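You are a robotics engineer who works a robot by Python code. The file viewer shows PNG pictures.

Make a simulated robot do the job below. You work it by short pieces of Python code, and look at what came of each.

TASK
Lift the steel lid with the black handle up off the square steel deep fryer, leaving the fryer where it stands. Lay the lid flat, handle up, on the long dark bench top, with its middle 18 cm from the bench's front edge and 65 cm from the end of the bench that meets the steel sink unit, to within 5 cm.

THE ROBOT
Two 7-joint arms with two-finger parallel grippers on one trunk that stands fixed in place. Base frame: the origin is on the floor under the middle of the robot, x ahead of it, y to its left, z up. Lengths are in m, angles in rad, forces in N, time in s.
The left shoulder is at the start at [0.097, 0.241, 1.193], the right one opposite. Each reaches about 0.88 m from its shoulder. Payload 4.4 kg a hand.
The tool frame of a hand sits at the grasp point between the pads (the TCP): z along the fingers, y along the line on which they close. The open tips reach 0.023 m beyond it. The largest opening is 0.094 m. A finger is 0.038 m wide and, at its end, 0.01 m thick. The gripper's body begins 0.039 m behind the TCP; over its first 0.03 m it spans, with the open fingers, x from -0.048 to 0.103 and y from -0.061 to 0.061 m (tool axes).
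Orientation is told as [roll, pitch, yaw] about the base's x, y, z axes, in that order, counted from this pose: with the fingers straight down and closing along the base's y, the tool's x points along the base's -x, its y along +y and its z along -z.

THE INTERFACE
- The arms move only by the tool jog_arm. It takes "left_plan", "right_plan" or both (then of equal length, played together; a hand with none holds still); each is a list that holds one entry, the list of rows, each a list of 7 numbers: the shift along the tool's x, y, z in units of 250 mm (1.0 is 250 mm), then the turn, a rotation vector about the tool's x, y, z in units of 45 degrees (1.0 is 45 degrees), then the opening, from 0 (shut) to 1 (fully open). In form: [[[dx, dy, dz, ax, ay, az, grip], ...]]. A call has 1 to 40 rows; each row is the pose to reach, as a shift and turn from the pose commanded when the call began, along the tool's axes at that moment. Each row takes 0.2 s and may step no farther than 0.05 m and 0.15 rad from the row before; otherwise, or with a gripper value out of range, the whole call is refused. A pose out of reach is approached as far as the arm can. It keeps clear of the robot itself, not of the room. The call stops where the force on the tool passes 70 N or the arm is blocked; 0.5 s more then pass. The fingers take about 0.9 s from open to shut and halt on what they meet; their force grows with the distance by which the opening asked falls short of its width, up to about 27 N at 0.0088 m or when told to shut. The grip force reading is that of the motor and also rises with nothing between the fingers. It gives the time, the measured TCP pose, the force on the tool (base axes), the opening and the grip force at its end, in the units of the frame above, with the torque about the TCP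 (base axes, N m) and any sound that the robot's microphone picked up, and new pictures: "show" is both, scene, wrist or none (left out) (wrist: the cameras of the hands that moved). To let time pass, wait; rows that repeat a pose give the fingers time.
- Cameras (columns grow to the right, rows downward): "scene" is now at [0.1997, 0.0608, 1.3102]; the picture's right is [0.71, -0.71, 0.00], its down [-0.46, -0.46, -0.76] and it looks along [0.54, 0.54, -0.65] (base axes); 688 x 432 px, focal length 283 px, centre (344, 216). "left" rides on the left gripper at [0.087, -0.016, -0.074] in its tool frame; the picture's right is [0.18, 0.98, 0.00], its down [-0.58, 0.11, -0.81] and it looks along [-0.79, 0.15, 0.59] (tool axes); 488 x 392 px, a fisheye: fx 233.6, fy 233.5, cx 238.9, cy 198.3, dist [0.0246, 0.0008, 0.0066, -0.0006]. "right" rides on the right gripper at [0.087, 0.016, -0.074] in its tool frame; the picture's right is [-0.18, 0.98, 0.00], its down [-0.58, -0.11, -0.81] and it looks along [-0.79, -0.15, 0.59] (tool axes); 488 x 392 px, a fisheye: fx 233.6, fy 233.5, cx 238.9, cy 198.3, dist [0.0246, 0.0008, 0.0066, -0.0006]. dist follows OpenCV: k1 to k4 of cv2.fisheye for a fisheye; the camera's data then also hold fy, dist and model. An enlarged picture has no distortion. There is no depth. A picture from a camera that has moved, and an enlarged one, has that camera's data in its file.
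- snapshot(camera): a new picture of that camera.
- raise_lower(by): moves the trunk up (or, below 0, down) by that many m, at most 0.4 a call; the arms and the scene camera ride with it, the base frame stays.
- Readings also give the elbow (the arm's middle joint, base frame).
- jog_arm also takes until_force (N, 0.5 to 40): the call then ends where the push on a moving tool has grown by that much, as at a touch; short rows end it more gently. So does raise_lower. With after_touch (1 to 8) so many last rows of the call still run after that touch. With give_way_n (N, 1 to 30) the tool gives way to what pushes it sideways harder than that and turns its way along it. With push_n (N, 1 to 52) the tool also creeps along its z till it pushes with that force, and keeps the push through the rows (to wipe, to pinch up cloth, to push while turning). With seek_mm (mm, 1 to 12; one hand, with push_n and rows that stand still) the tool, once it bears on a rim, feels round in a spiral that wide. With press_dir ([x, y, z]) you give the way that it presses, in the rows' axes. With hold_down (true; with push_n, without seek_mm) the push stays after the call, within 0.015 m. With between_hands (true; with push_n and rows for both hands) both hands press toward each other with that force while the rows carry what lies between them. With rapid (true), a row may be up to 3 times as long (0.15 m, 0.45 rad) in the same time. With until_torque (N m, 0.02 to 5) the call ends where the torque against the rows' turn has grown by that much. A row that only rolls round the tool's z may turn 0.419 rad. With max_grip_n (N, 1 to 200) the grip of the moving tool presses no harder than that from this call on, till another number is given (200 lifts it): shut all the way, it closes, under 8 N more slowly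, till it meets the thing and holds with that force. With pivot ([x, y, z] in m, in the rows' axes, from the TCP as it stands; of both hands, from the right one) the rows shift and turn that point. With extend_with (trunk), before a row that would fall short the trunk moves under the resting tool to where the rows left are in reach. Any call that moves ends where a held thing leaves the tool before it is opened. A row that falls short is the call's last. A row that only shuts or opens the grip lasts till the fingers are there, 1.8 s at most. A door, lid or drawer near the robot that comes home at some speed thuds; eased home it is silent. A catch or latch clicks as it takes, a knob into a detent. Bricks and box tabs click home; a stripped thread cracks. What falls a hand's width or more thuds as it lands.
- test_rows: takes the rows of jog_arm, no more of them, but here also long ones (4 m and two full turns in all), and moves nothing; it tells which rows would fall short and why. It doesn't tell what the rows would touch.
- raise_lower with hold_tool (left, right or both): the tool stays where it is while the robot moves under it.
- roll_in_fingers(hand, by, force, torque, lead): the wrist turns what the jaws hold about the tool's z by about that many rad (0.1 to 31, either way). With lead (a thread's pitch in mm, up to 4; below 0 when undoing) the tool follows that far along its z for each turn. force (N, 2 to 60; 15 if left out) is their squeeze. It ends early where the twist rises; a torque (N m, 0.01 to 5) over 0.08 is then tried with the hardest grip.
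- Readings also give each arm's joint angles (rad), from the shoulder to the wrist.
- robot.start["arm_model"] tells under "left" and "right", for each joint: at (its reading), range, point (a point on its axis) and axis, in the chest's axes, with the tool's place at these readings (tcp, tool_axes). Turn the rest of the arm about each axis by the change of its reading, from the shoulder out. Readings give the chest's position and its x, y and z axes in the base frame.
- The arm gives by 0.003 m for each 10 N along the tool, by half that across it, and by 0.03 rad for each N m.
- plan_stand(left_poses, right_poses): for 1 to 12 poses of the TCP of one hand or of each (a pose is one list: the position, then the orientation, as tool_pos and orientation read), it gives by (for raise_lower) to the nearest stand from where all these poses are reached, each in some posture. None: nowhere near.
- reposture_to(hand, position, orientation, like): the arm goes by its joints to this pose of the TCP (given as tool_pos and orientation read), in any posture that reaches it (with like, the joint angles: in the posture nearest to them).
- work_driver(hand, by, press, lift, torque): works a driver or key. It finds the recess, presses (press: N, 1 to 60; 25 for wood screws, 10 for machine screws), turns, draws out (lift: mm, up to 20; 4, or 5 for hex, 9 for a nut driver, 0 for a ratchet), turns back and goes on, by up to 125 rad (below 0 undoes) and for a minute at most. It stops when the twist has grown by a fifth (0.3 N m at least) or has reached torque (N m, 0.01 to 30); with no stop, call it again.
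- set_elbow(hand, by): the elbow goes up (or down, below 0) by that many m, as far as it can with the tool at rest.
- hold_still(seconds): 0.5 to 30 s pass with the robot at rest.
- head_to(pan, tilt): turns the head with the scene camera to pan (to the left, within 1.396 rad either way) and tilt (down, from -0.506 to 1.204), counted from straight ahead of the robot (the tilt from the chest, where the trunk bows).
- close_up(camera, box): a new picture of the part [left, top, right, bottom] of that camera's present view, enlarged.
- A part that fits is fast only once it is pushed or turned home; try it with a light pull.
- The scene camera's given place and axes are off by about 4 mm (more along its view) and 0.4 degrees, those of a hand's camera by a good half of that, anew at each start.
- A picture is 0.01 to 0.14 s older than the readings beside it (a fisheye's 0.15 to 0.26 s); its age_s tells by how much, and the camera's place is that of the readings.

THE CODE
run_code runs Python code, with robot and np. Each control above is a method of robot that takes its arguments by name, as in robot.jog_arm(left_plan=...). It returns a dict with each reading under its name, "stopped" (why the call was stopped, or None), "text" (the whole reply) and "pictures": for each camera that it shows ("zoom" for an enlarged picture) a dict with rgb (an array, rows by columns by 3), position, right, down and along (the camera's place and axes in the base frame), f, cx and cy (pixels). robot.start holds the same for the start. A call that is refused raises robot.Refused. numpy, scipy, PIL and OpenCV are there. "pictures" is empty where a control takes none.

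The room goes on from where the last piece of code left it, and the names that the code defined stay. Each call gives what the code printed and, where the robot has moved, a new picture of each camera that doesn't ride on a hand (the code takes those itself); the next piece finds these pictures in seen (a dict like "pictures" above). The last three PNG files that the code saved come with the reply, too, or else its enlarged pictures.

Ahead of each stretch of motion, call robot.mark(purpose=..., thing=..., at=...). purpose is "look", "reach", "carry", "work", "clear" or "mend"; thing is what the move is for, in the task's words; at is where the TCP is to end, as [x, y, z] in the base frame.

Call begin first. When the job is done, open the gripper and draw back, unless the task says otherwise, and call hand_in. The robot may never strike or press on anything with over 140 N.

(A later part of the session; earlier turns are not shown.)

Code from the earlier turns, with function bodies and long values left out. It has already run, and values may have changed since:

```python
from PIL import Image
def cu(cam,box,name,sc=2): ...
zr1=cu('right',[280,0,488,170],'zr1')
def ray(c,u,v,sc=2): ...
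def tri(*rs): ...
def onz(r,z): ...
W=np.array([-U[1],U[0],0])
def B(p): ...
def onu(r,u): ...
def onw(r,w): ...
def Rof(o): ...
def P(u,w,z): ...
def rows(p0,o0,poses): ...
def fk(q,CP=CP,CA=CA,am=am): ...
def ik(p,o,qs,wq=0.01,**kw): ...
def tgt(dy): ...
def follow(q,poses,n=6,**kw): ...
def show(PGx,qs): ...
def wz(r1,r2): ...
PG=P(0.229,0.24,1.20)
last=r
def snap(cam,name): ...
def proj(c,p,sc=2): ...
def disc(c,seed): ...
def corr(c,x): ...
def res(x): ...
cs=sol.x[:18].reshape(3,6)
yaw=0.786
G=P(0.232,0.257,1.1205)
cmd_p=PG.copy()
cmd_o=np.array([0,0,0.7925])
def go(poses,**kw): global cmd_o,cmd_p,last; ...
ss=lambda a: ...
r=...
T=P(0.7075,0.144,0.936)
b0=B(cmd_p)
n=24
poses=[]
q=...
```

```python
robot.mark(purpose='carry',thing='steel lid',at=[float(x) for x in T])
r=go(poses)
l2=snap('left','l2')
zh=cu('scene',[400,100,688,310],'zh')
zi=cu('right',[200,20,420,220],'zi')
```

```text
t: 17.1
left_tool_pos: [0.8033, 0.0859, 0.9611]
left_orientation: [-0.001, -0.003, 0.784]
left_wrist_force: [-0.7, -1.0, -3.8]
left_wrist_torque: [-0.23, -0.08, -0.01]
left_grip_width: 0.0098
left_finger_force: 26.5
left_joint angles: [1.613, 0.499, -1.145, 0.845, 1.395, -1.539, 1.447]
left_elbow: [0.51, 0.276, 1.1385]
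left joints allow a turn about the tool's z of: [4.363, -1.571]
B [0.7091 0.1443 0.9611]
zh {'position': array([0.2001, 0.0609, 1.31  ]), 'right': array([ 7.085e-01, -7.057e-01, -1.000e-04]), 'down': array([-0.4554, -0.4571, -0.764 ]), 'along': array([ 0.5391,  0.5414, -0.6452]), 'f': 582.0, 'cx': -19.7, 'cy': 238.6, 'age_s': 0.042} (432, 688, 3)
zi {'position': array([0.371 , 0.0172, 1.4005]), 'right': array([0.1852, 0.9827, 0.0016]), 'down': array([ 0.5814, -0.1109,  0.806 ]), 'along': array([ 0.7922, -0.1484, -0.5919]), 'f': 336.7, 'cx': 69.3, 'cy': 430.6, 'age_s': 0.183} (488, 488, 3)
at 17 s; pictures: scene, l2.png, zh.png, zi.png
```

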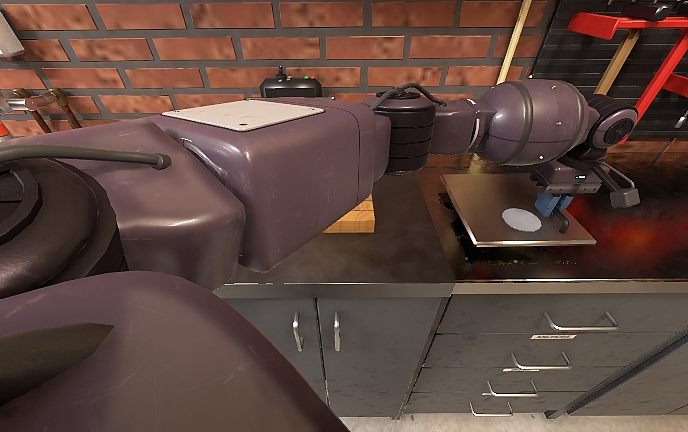

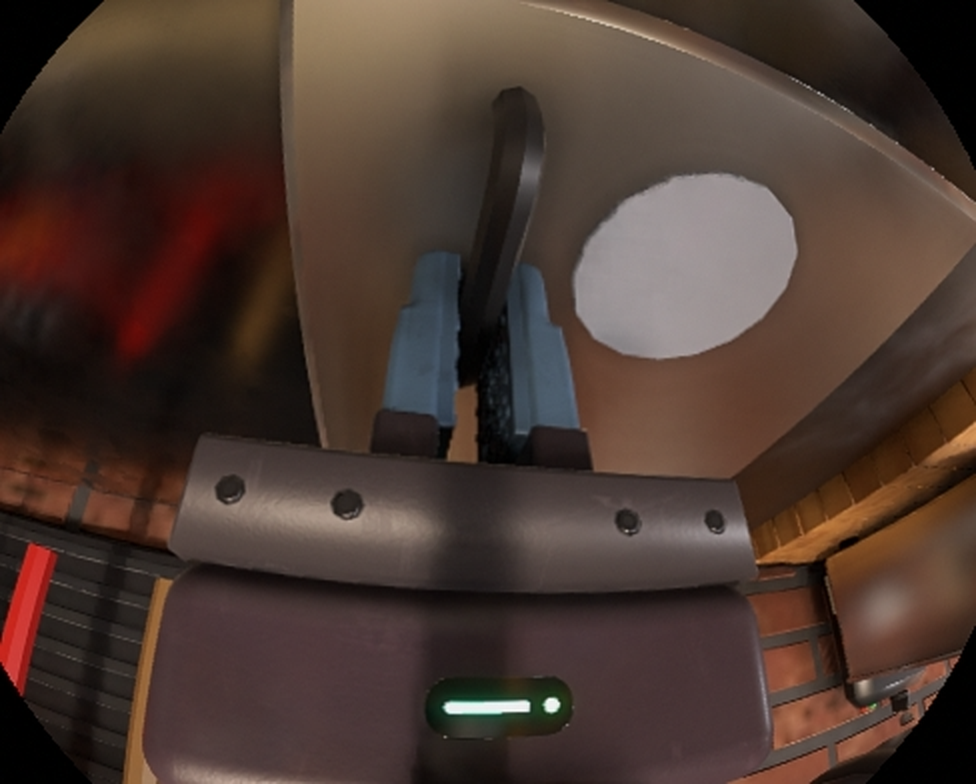

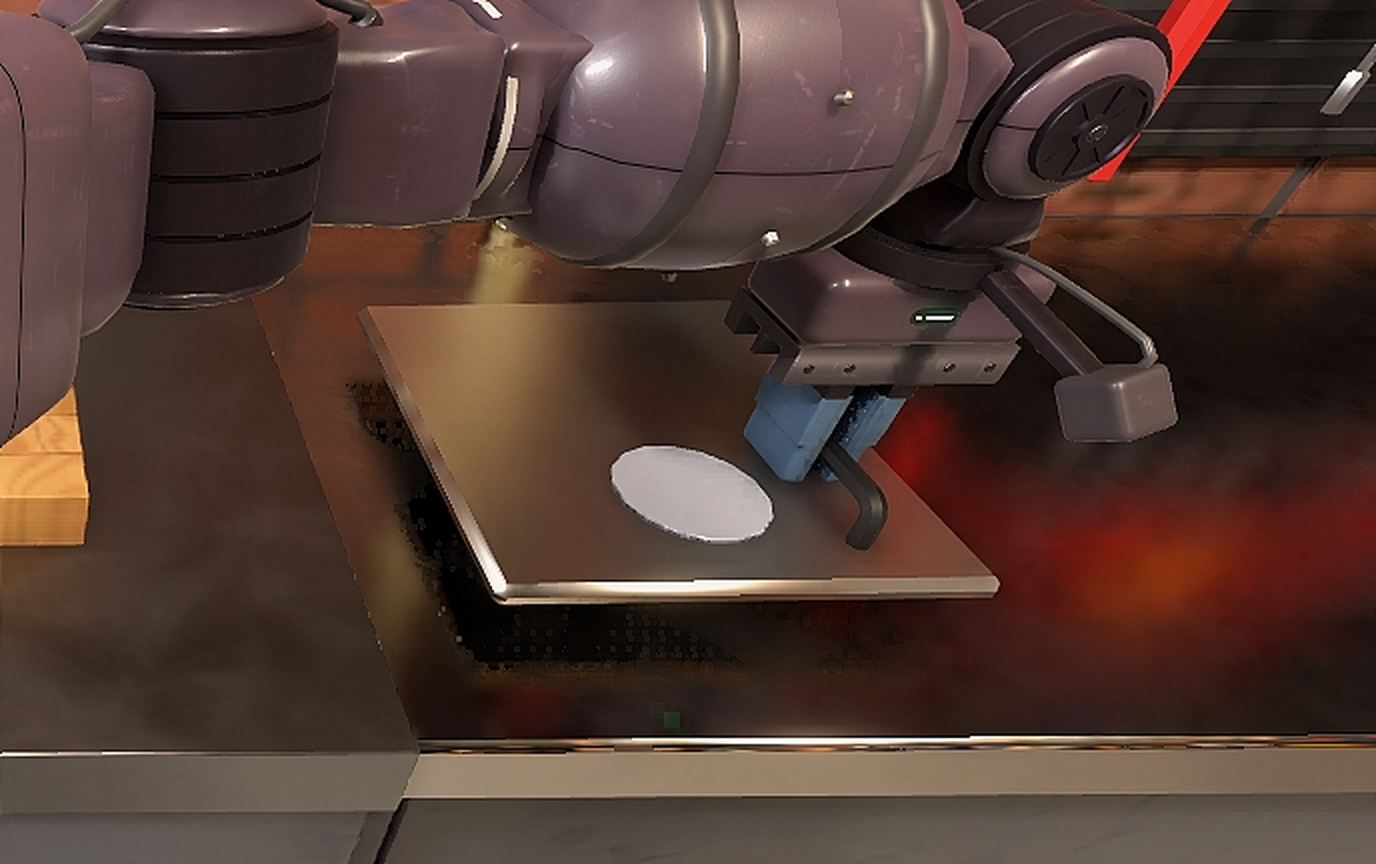

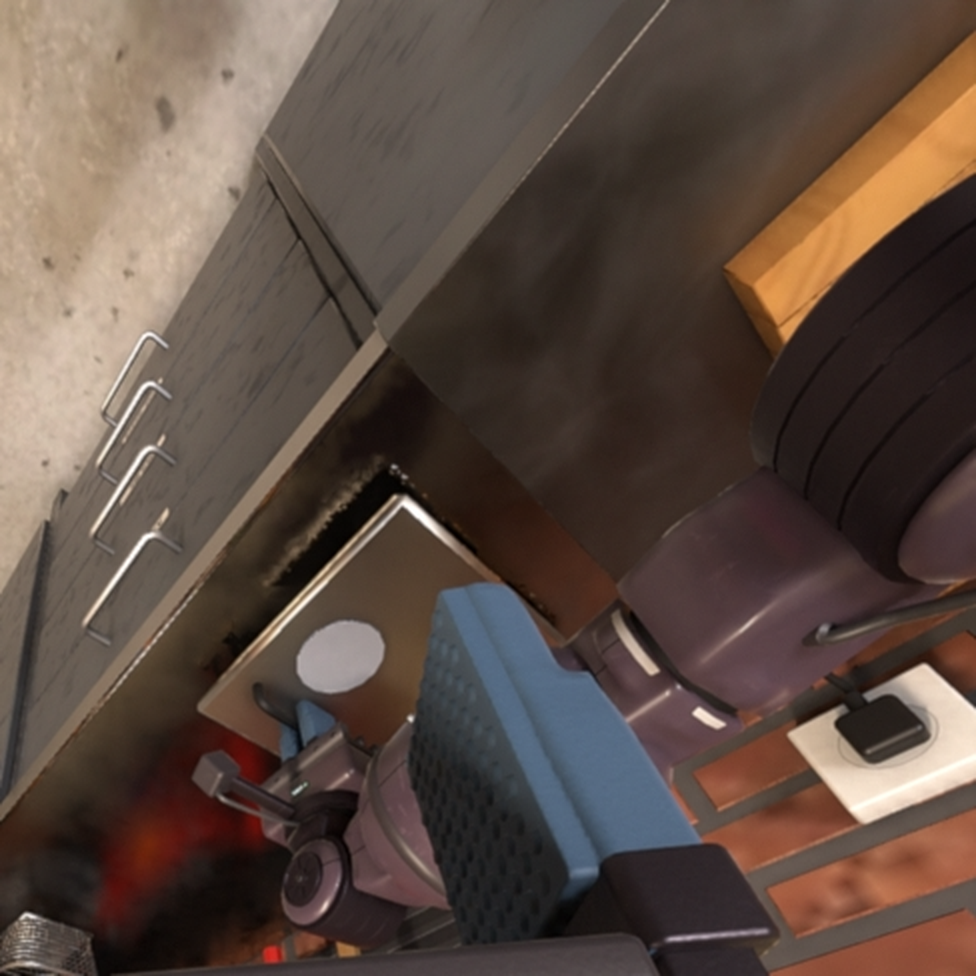

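```python
robot.mark(purpose='carry',thing='steel lid',at=[float(x) for x in T])
zsq=[0.957,0.952,0.947,0.943,0.940,0.938,0.936,0.934,0.932,0.930,0.928,0.926]
r=go([(P(0.7075,0.144,z),[0,0,yaw],0) for z in zsq],until_force=3.5)
print(r['stopped'])
zj=cu('scene',[420,150,640,300],'zj')
zg3=cu('left',[60,20,440,240],'zg3')
```

```text
t: 19.1
left_tool_pos: [0.8016, 0.0871, 0.94]
left_orientation: [0.003, -0.003, 0.785]
left_wrist_force: [0.3, 0.1, -2.4]
left_wrist_torque: [-0.05, 0.05, 0.03]
left_grip_width: 0.0098
left_finger_force: 27.3
left_joint angles: [1.587, 0.482, -1.148, 0.827, 1.375, -1.517, 1.438]
left_elbow: [0.5076, 0.2726, 1.13]
left joints allow a turn about the tool's z of: [4.363, -1.571]
stopped in row 8 (left hand): the force on the tool changed by as much as was asked; the commanded pose now lies on the row's line, as far along as the tool got
B [0.7071 0.144  0.94  ]
stopped in row 8 (left hand): the force on the tool changed by as much as was asked; the commanded pose now lies on the row's line, as far along as the tool got
zj {'position': array([0.1999, 0.0607, 1.31  ]), 'right': array([ 7.085e-01, -7.057e-01, -1.000e-04]), 'down': array([-0.4552, -0.4569, -0.7642]), 'along': array([ 0.5393,  0.5414, -0.645 ]), 'f': 814.8, 'cx': -191.7, 'cy': 190.1, 'age_s': 0.041} (432, 688, 3)
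zg3 {'position': array([0.7513, 0.013 , 1.0125]), 'right': array([-0.8252,  0.5648,  0.0022]), 'down': array([0.334 , 0.4846, 0.8084]), 'along': array([ 0.4556,  0.6679, -0.5885]), 'f': 180.4, 'cx': 219.7, 'cy': 341.4, 'age_s': 0.193} (488, 488, 3)
at 19 s; pictures: scene, zj.png, zg3.png
```

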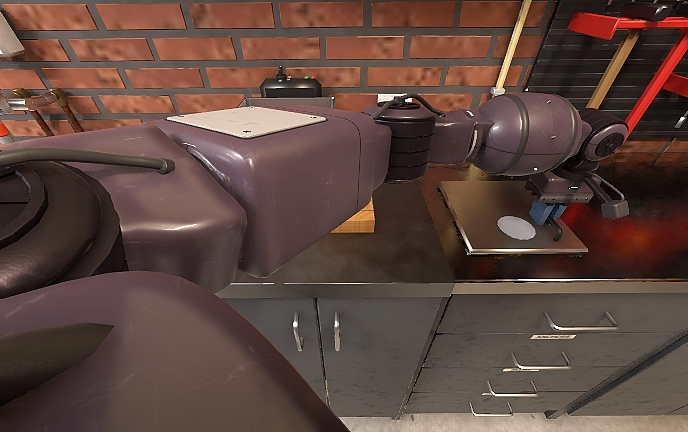

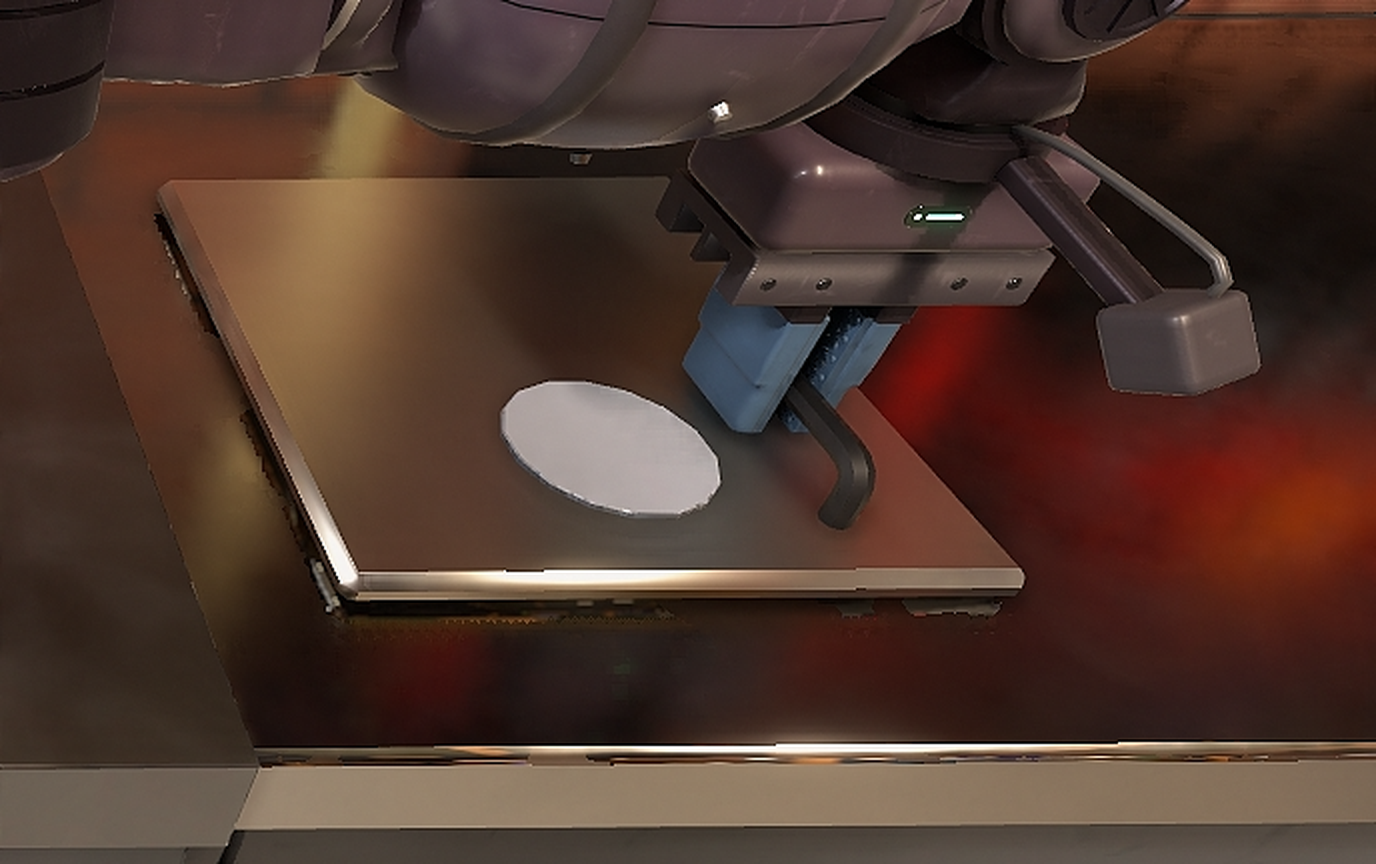

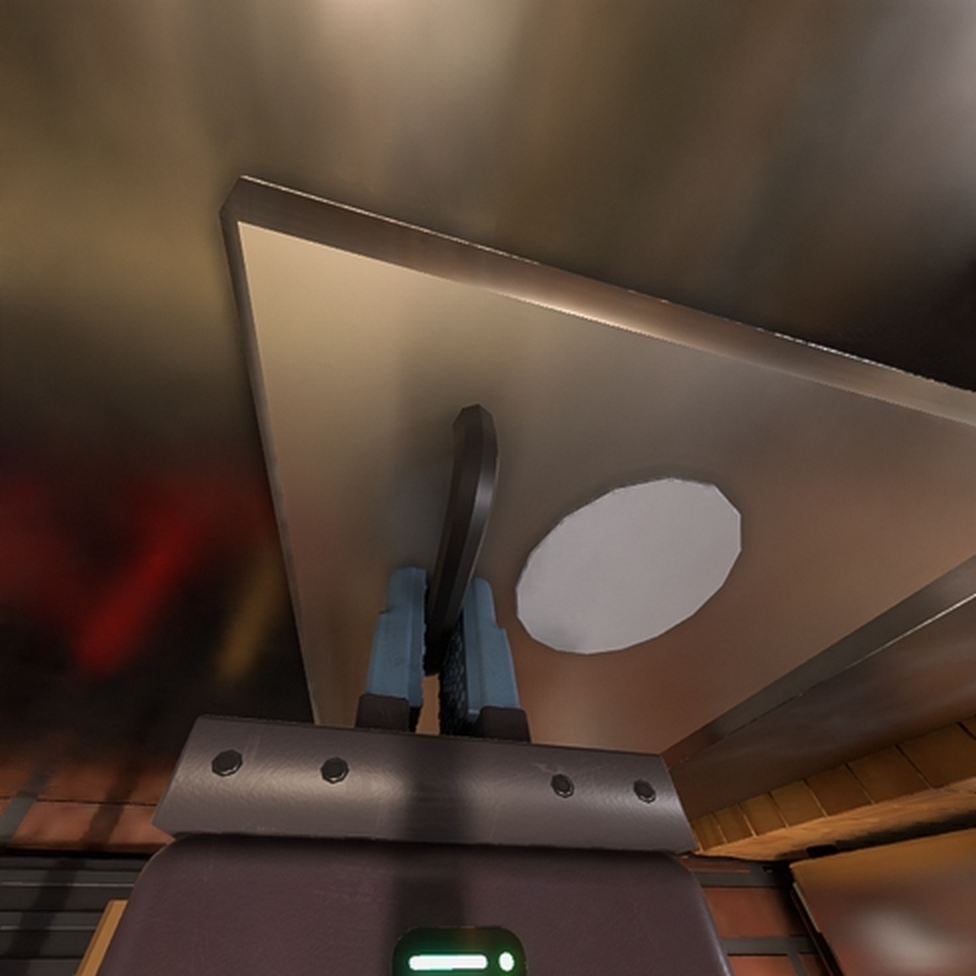

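```python
D=cmd_p-np.array([0,0,0.001])
E=P(0.68,0.08,1.08)
b0=B(D)
poses=[(D,[0,0,yaw],0),(D,[0,0,yaw],0.4)]
n=9
for i in range(1,n+1):
    a=i/n;k=ss((a-0.3)/0.7)
    poses.append((P(b0[0]+(0.68-b0[0])*k,b0[1]+(0.08-b0[1])*k,b0[2]+(1.08-b0[2])*ss(a)),[0,0,yaw],min(1,0.4+max(0,i-1)*0.12)))
t=robot.test_rows(left_plan=rows(cmd_p,cmd_o,poses))['text'];print(t)
if 'every row' in t:
    robot.mark(purpose='clear',thing='steel lid',at=[float(x) for x in E])
    r=go(poses)
    zk=cu('scene',[420,150,640,300],'zk')
    l3=snap('left','l3')
    zm=cu('left',[120,20,440,260],'zm')
```

```text
every row is in reach
t: 22.3
left_tool_pos: [0.7365, 0.0599, 1.0817]
left_orientation: [0.001, -0.002, 0.785]
left_wrist_force: [0.2, 0.4, -0.3]
left_wrist_torque: [0.04, -0.01, 0.02]
left_grip_width: 0.0936
left_finger_force: 0.1
left_joint angles: [1.693, 0.641, -1.061, 1.23, 1.475, -1.74, 1.714]
left_elbow: [0.5078, 0.315, 1.1852]
left joints allow a turn about the tool's z of: [4.712, -1.222]
B [0.6798 0.0789 1.0817]
zk {'position': array([0.1999, 0.0608, 1.3099]), 'right': array([ 0.7085, -0.7057,  0.    ]), 'down': array([-0.4552, -0.457 , -0.7642]), 'along': array([ 0.5393,  0.5414, -0.645 ]), 'f': 814.8, 'cx': -191.7, 'cy': 190.1, 'age_s': 0.015} (432, 688, 3)
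zm {'position': array([ 0.686 , -0.0126,  1.1545]), 'right': array([-0.8245,  0.5658,  0.0028]), 'down': array([0.3358, 0.4853, 0.8072]), 'along': array([ 0.4555,  0.6665, -0.5902]), 'f': 223.8, 'cx': 155.1, 'cy': 351.5, 'age_s': 0.2} (488, 488, 3)
at 22 s; pictures: scene, zk.png, l3.png, zm.png
```

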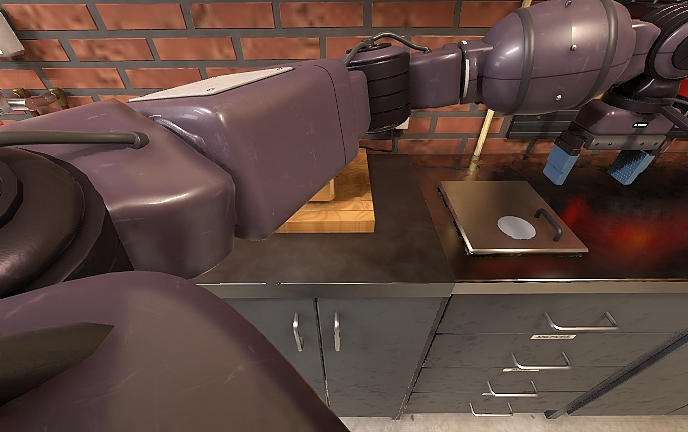

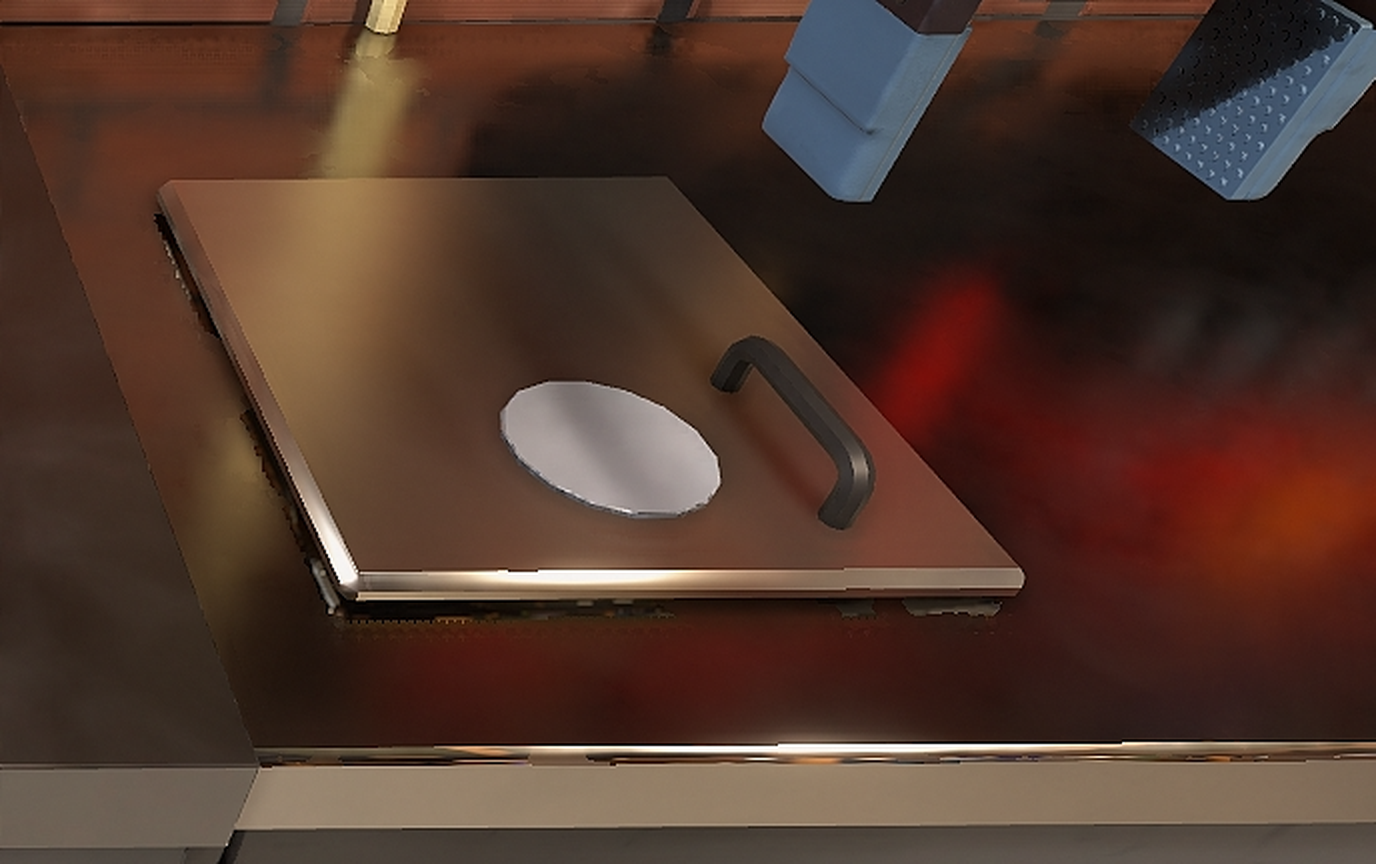

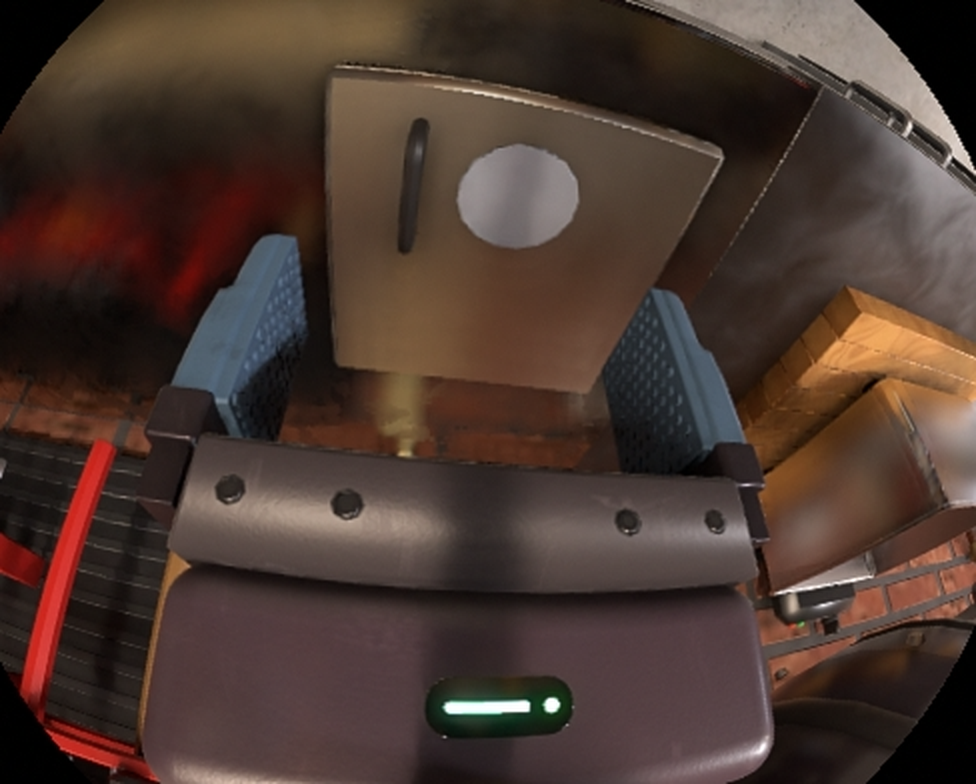

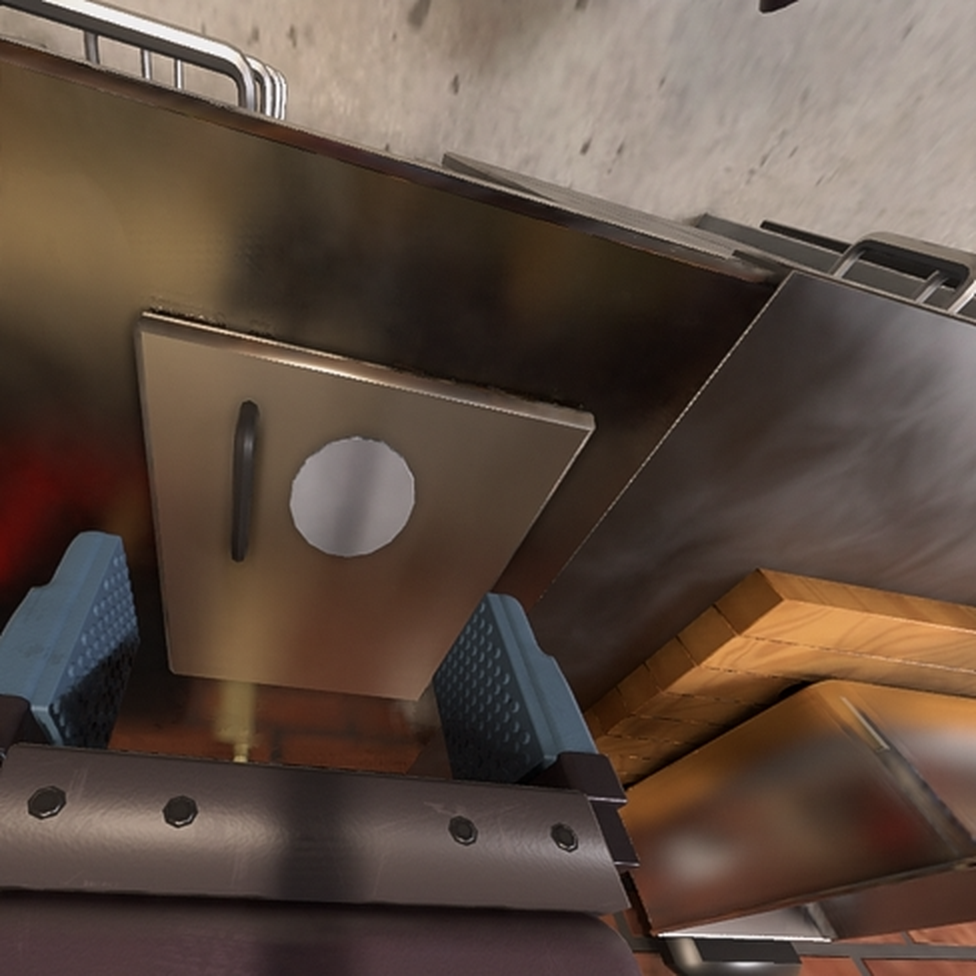

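```python
ck=corr(zk,cs[0]);cm=corr(zm,cs[1])
cn=[]
for a,b in [((357,571),(589,431)),((1018,567),(143,332)),((667,177),(173,672)),((173,181),(418,700))]:
    t=tri(ray(ck,*a),ray(cm,*b));cn.append(B(t[0]));print(cn[-1],t[1])
print('middle',np.mean(cn,0))
t=tri(ray(ck,258,766),ray(cm,793,270));print('joint',B(t[0]),t[1])
print('front edge',B(onz(ray(cm,380,148),0.903)),B(onz(ray(ck,750,763),0.903)))
zn=cu('right',[280,0,488,170],'zn')
Image.fromarray(np.hstack([zr1['rgb'],zn['rgb']])).save('cmp.png')
```

```text
[0.5383 0.0656 0.9163] [0.0003, 0.0003]
[0.7503 0.0626 0.9183] [0.0004, 0.0004]
[0.7553 0.2946 0.9145] [0.0009, 0.0009]
[0.5404 0.2932 0.9166] [0.0, 0.0]
middle [0.646075 0.179    0.916425]
joint [ 4.888e-01 -1.000e-04  9.035e-01] [0.0001, 0.0001]
front edge [ 0.6651 -0.0012  0.903 ] [ 6.357e-01 -7.000e-04  9.030e-01]
zn {'position': array([0.3707, 0.017 , 1.4004]), 'right': array([0.1853, 0.9827, 0.0017]), 'down': array([ 0.5815, -0.111 ,  0.8059]), 'along': array([ 0.7922, -0.1483, -0.592 ]), 'f': 241.4, 'cx': -29.9, 'cy': 517.5, 'age_s': 0.19} (488, 488, 3)
at 22 s; pictures: zn.png, cmp.png
```

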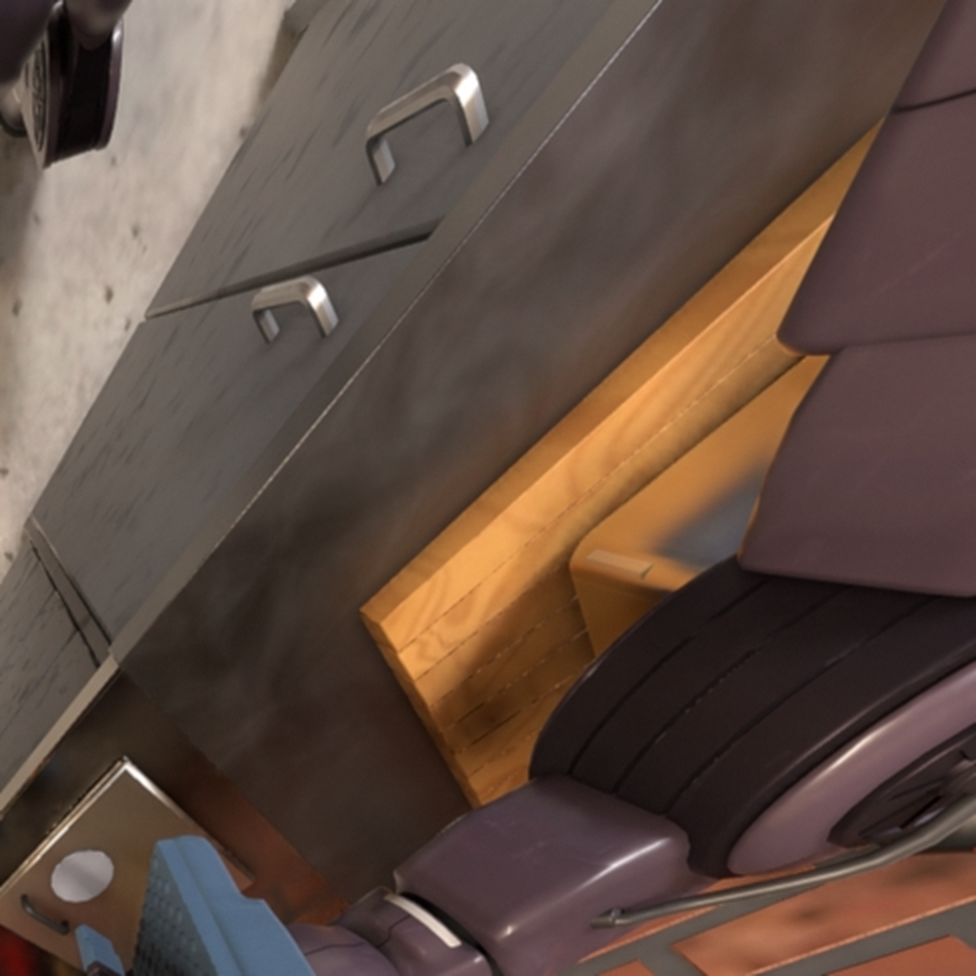

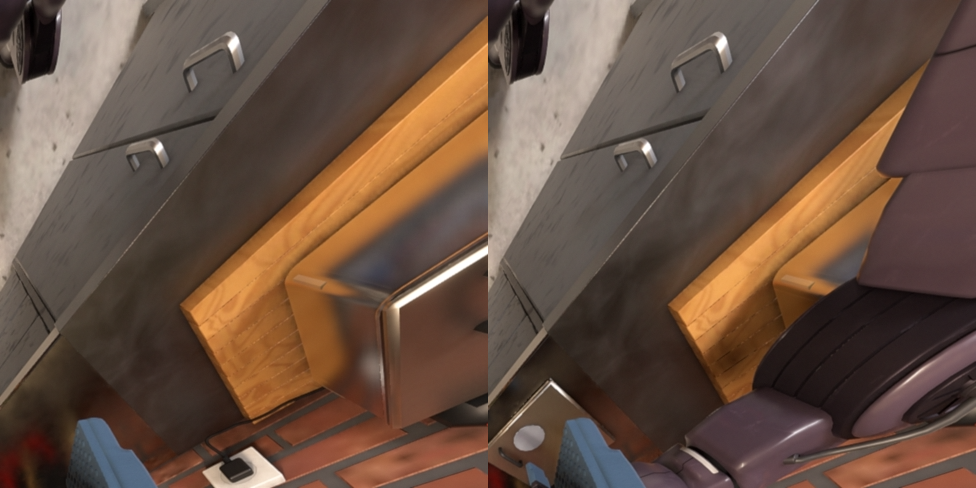

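Request:
hand_in()

```text
Handed in.
```

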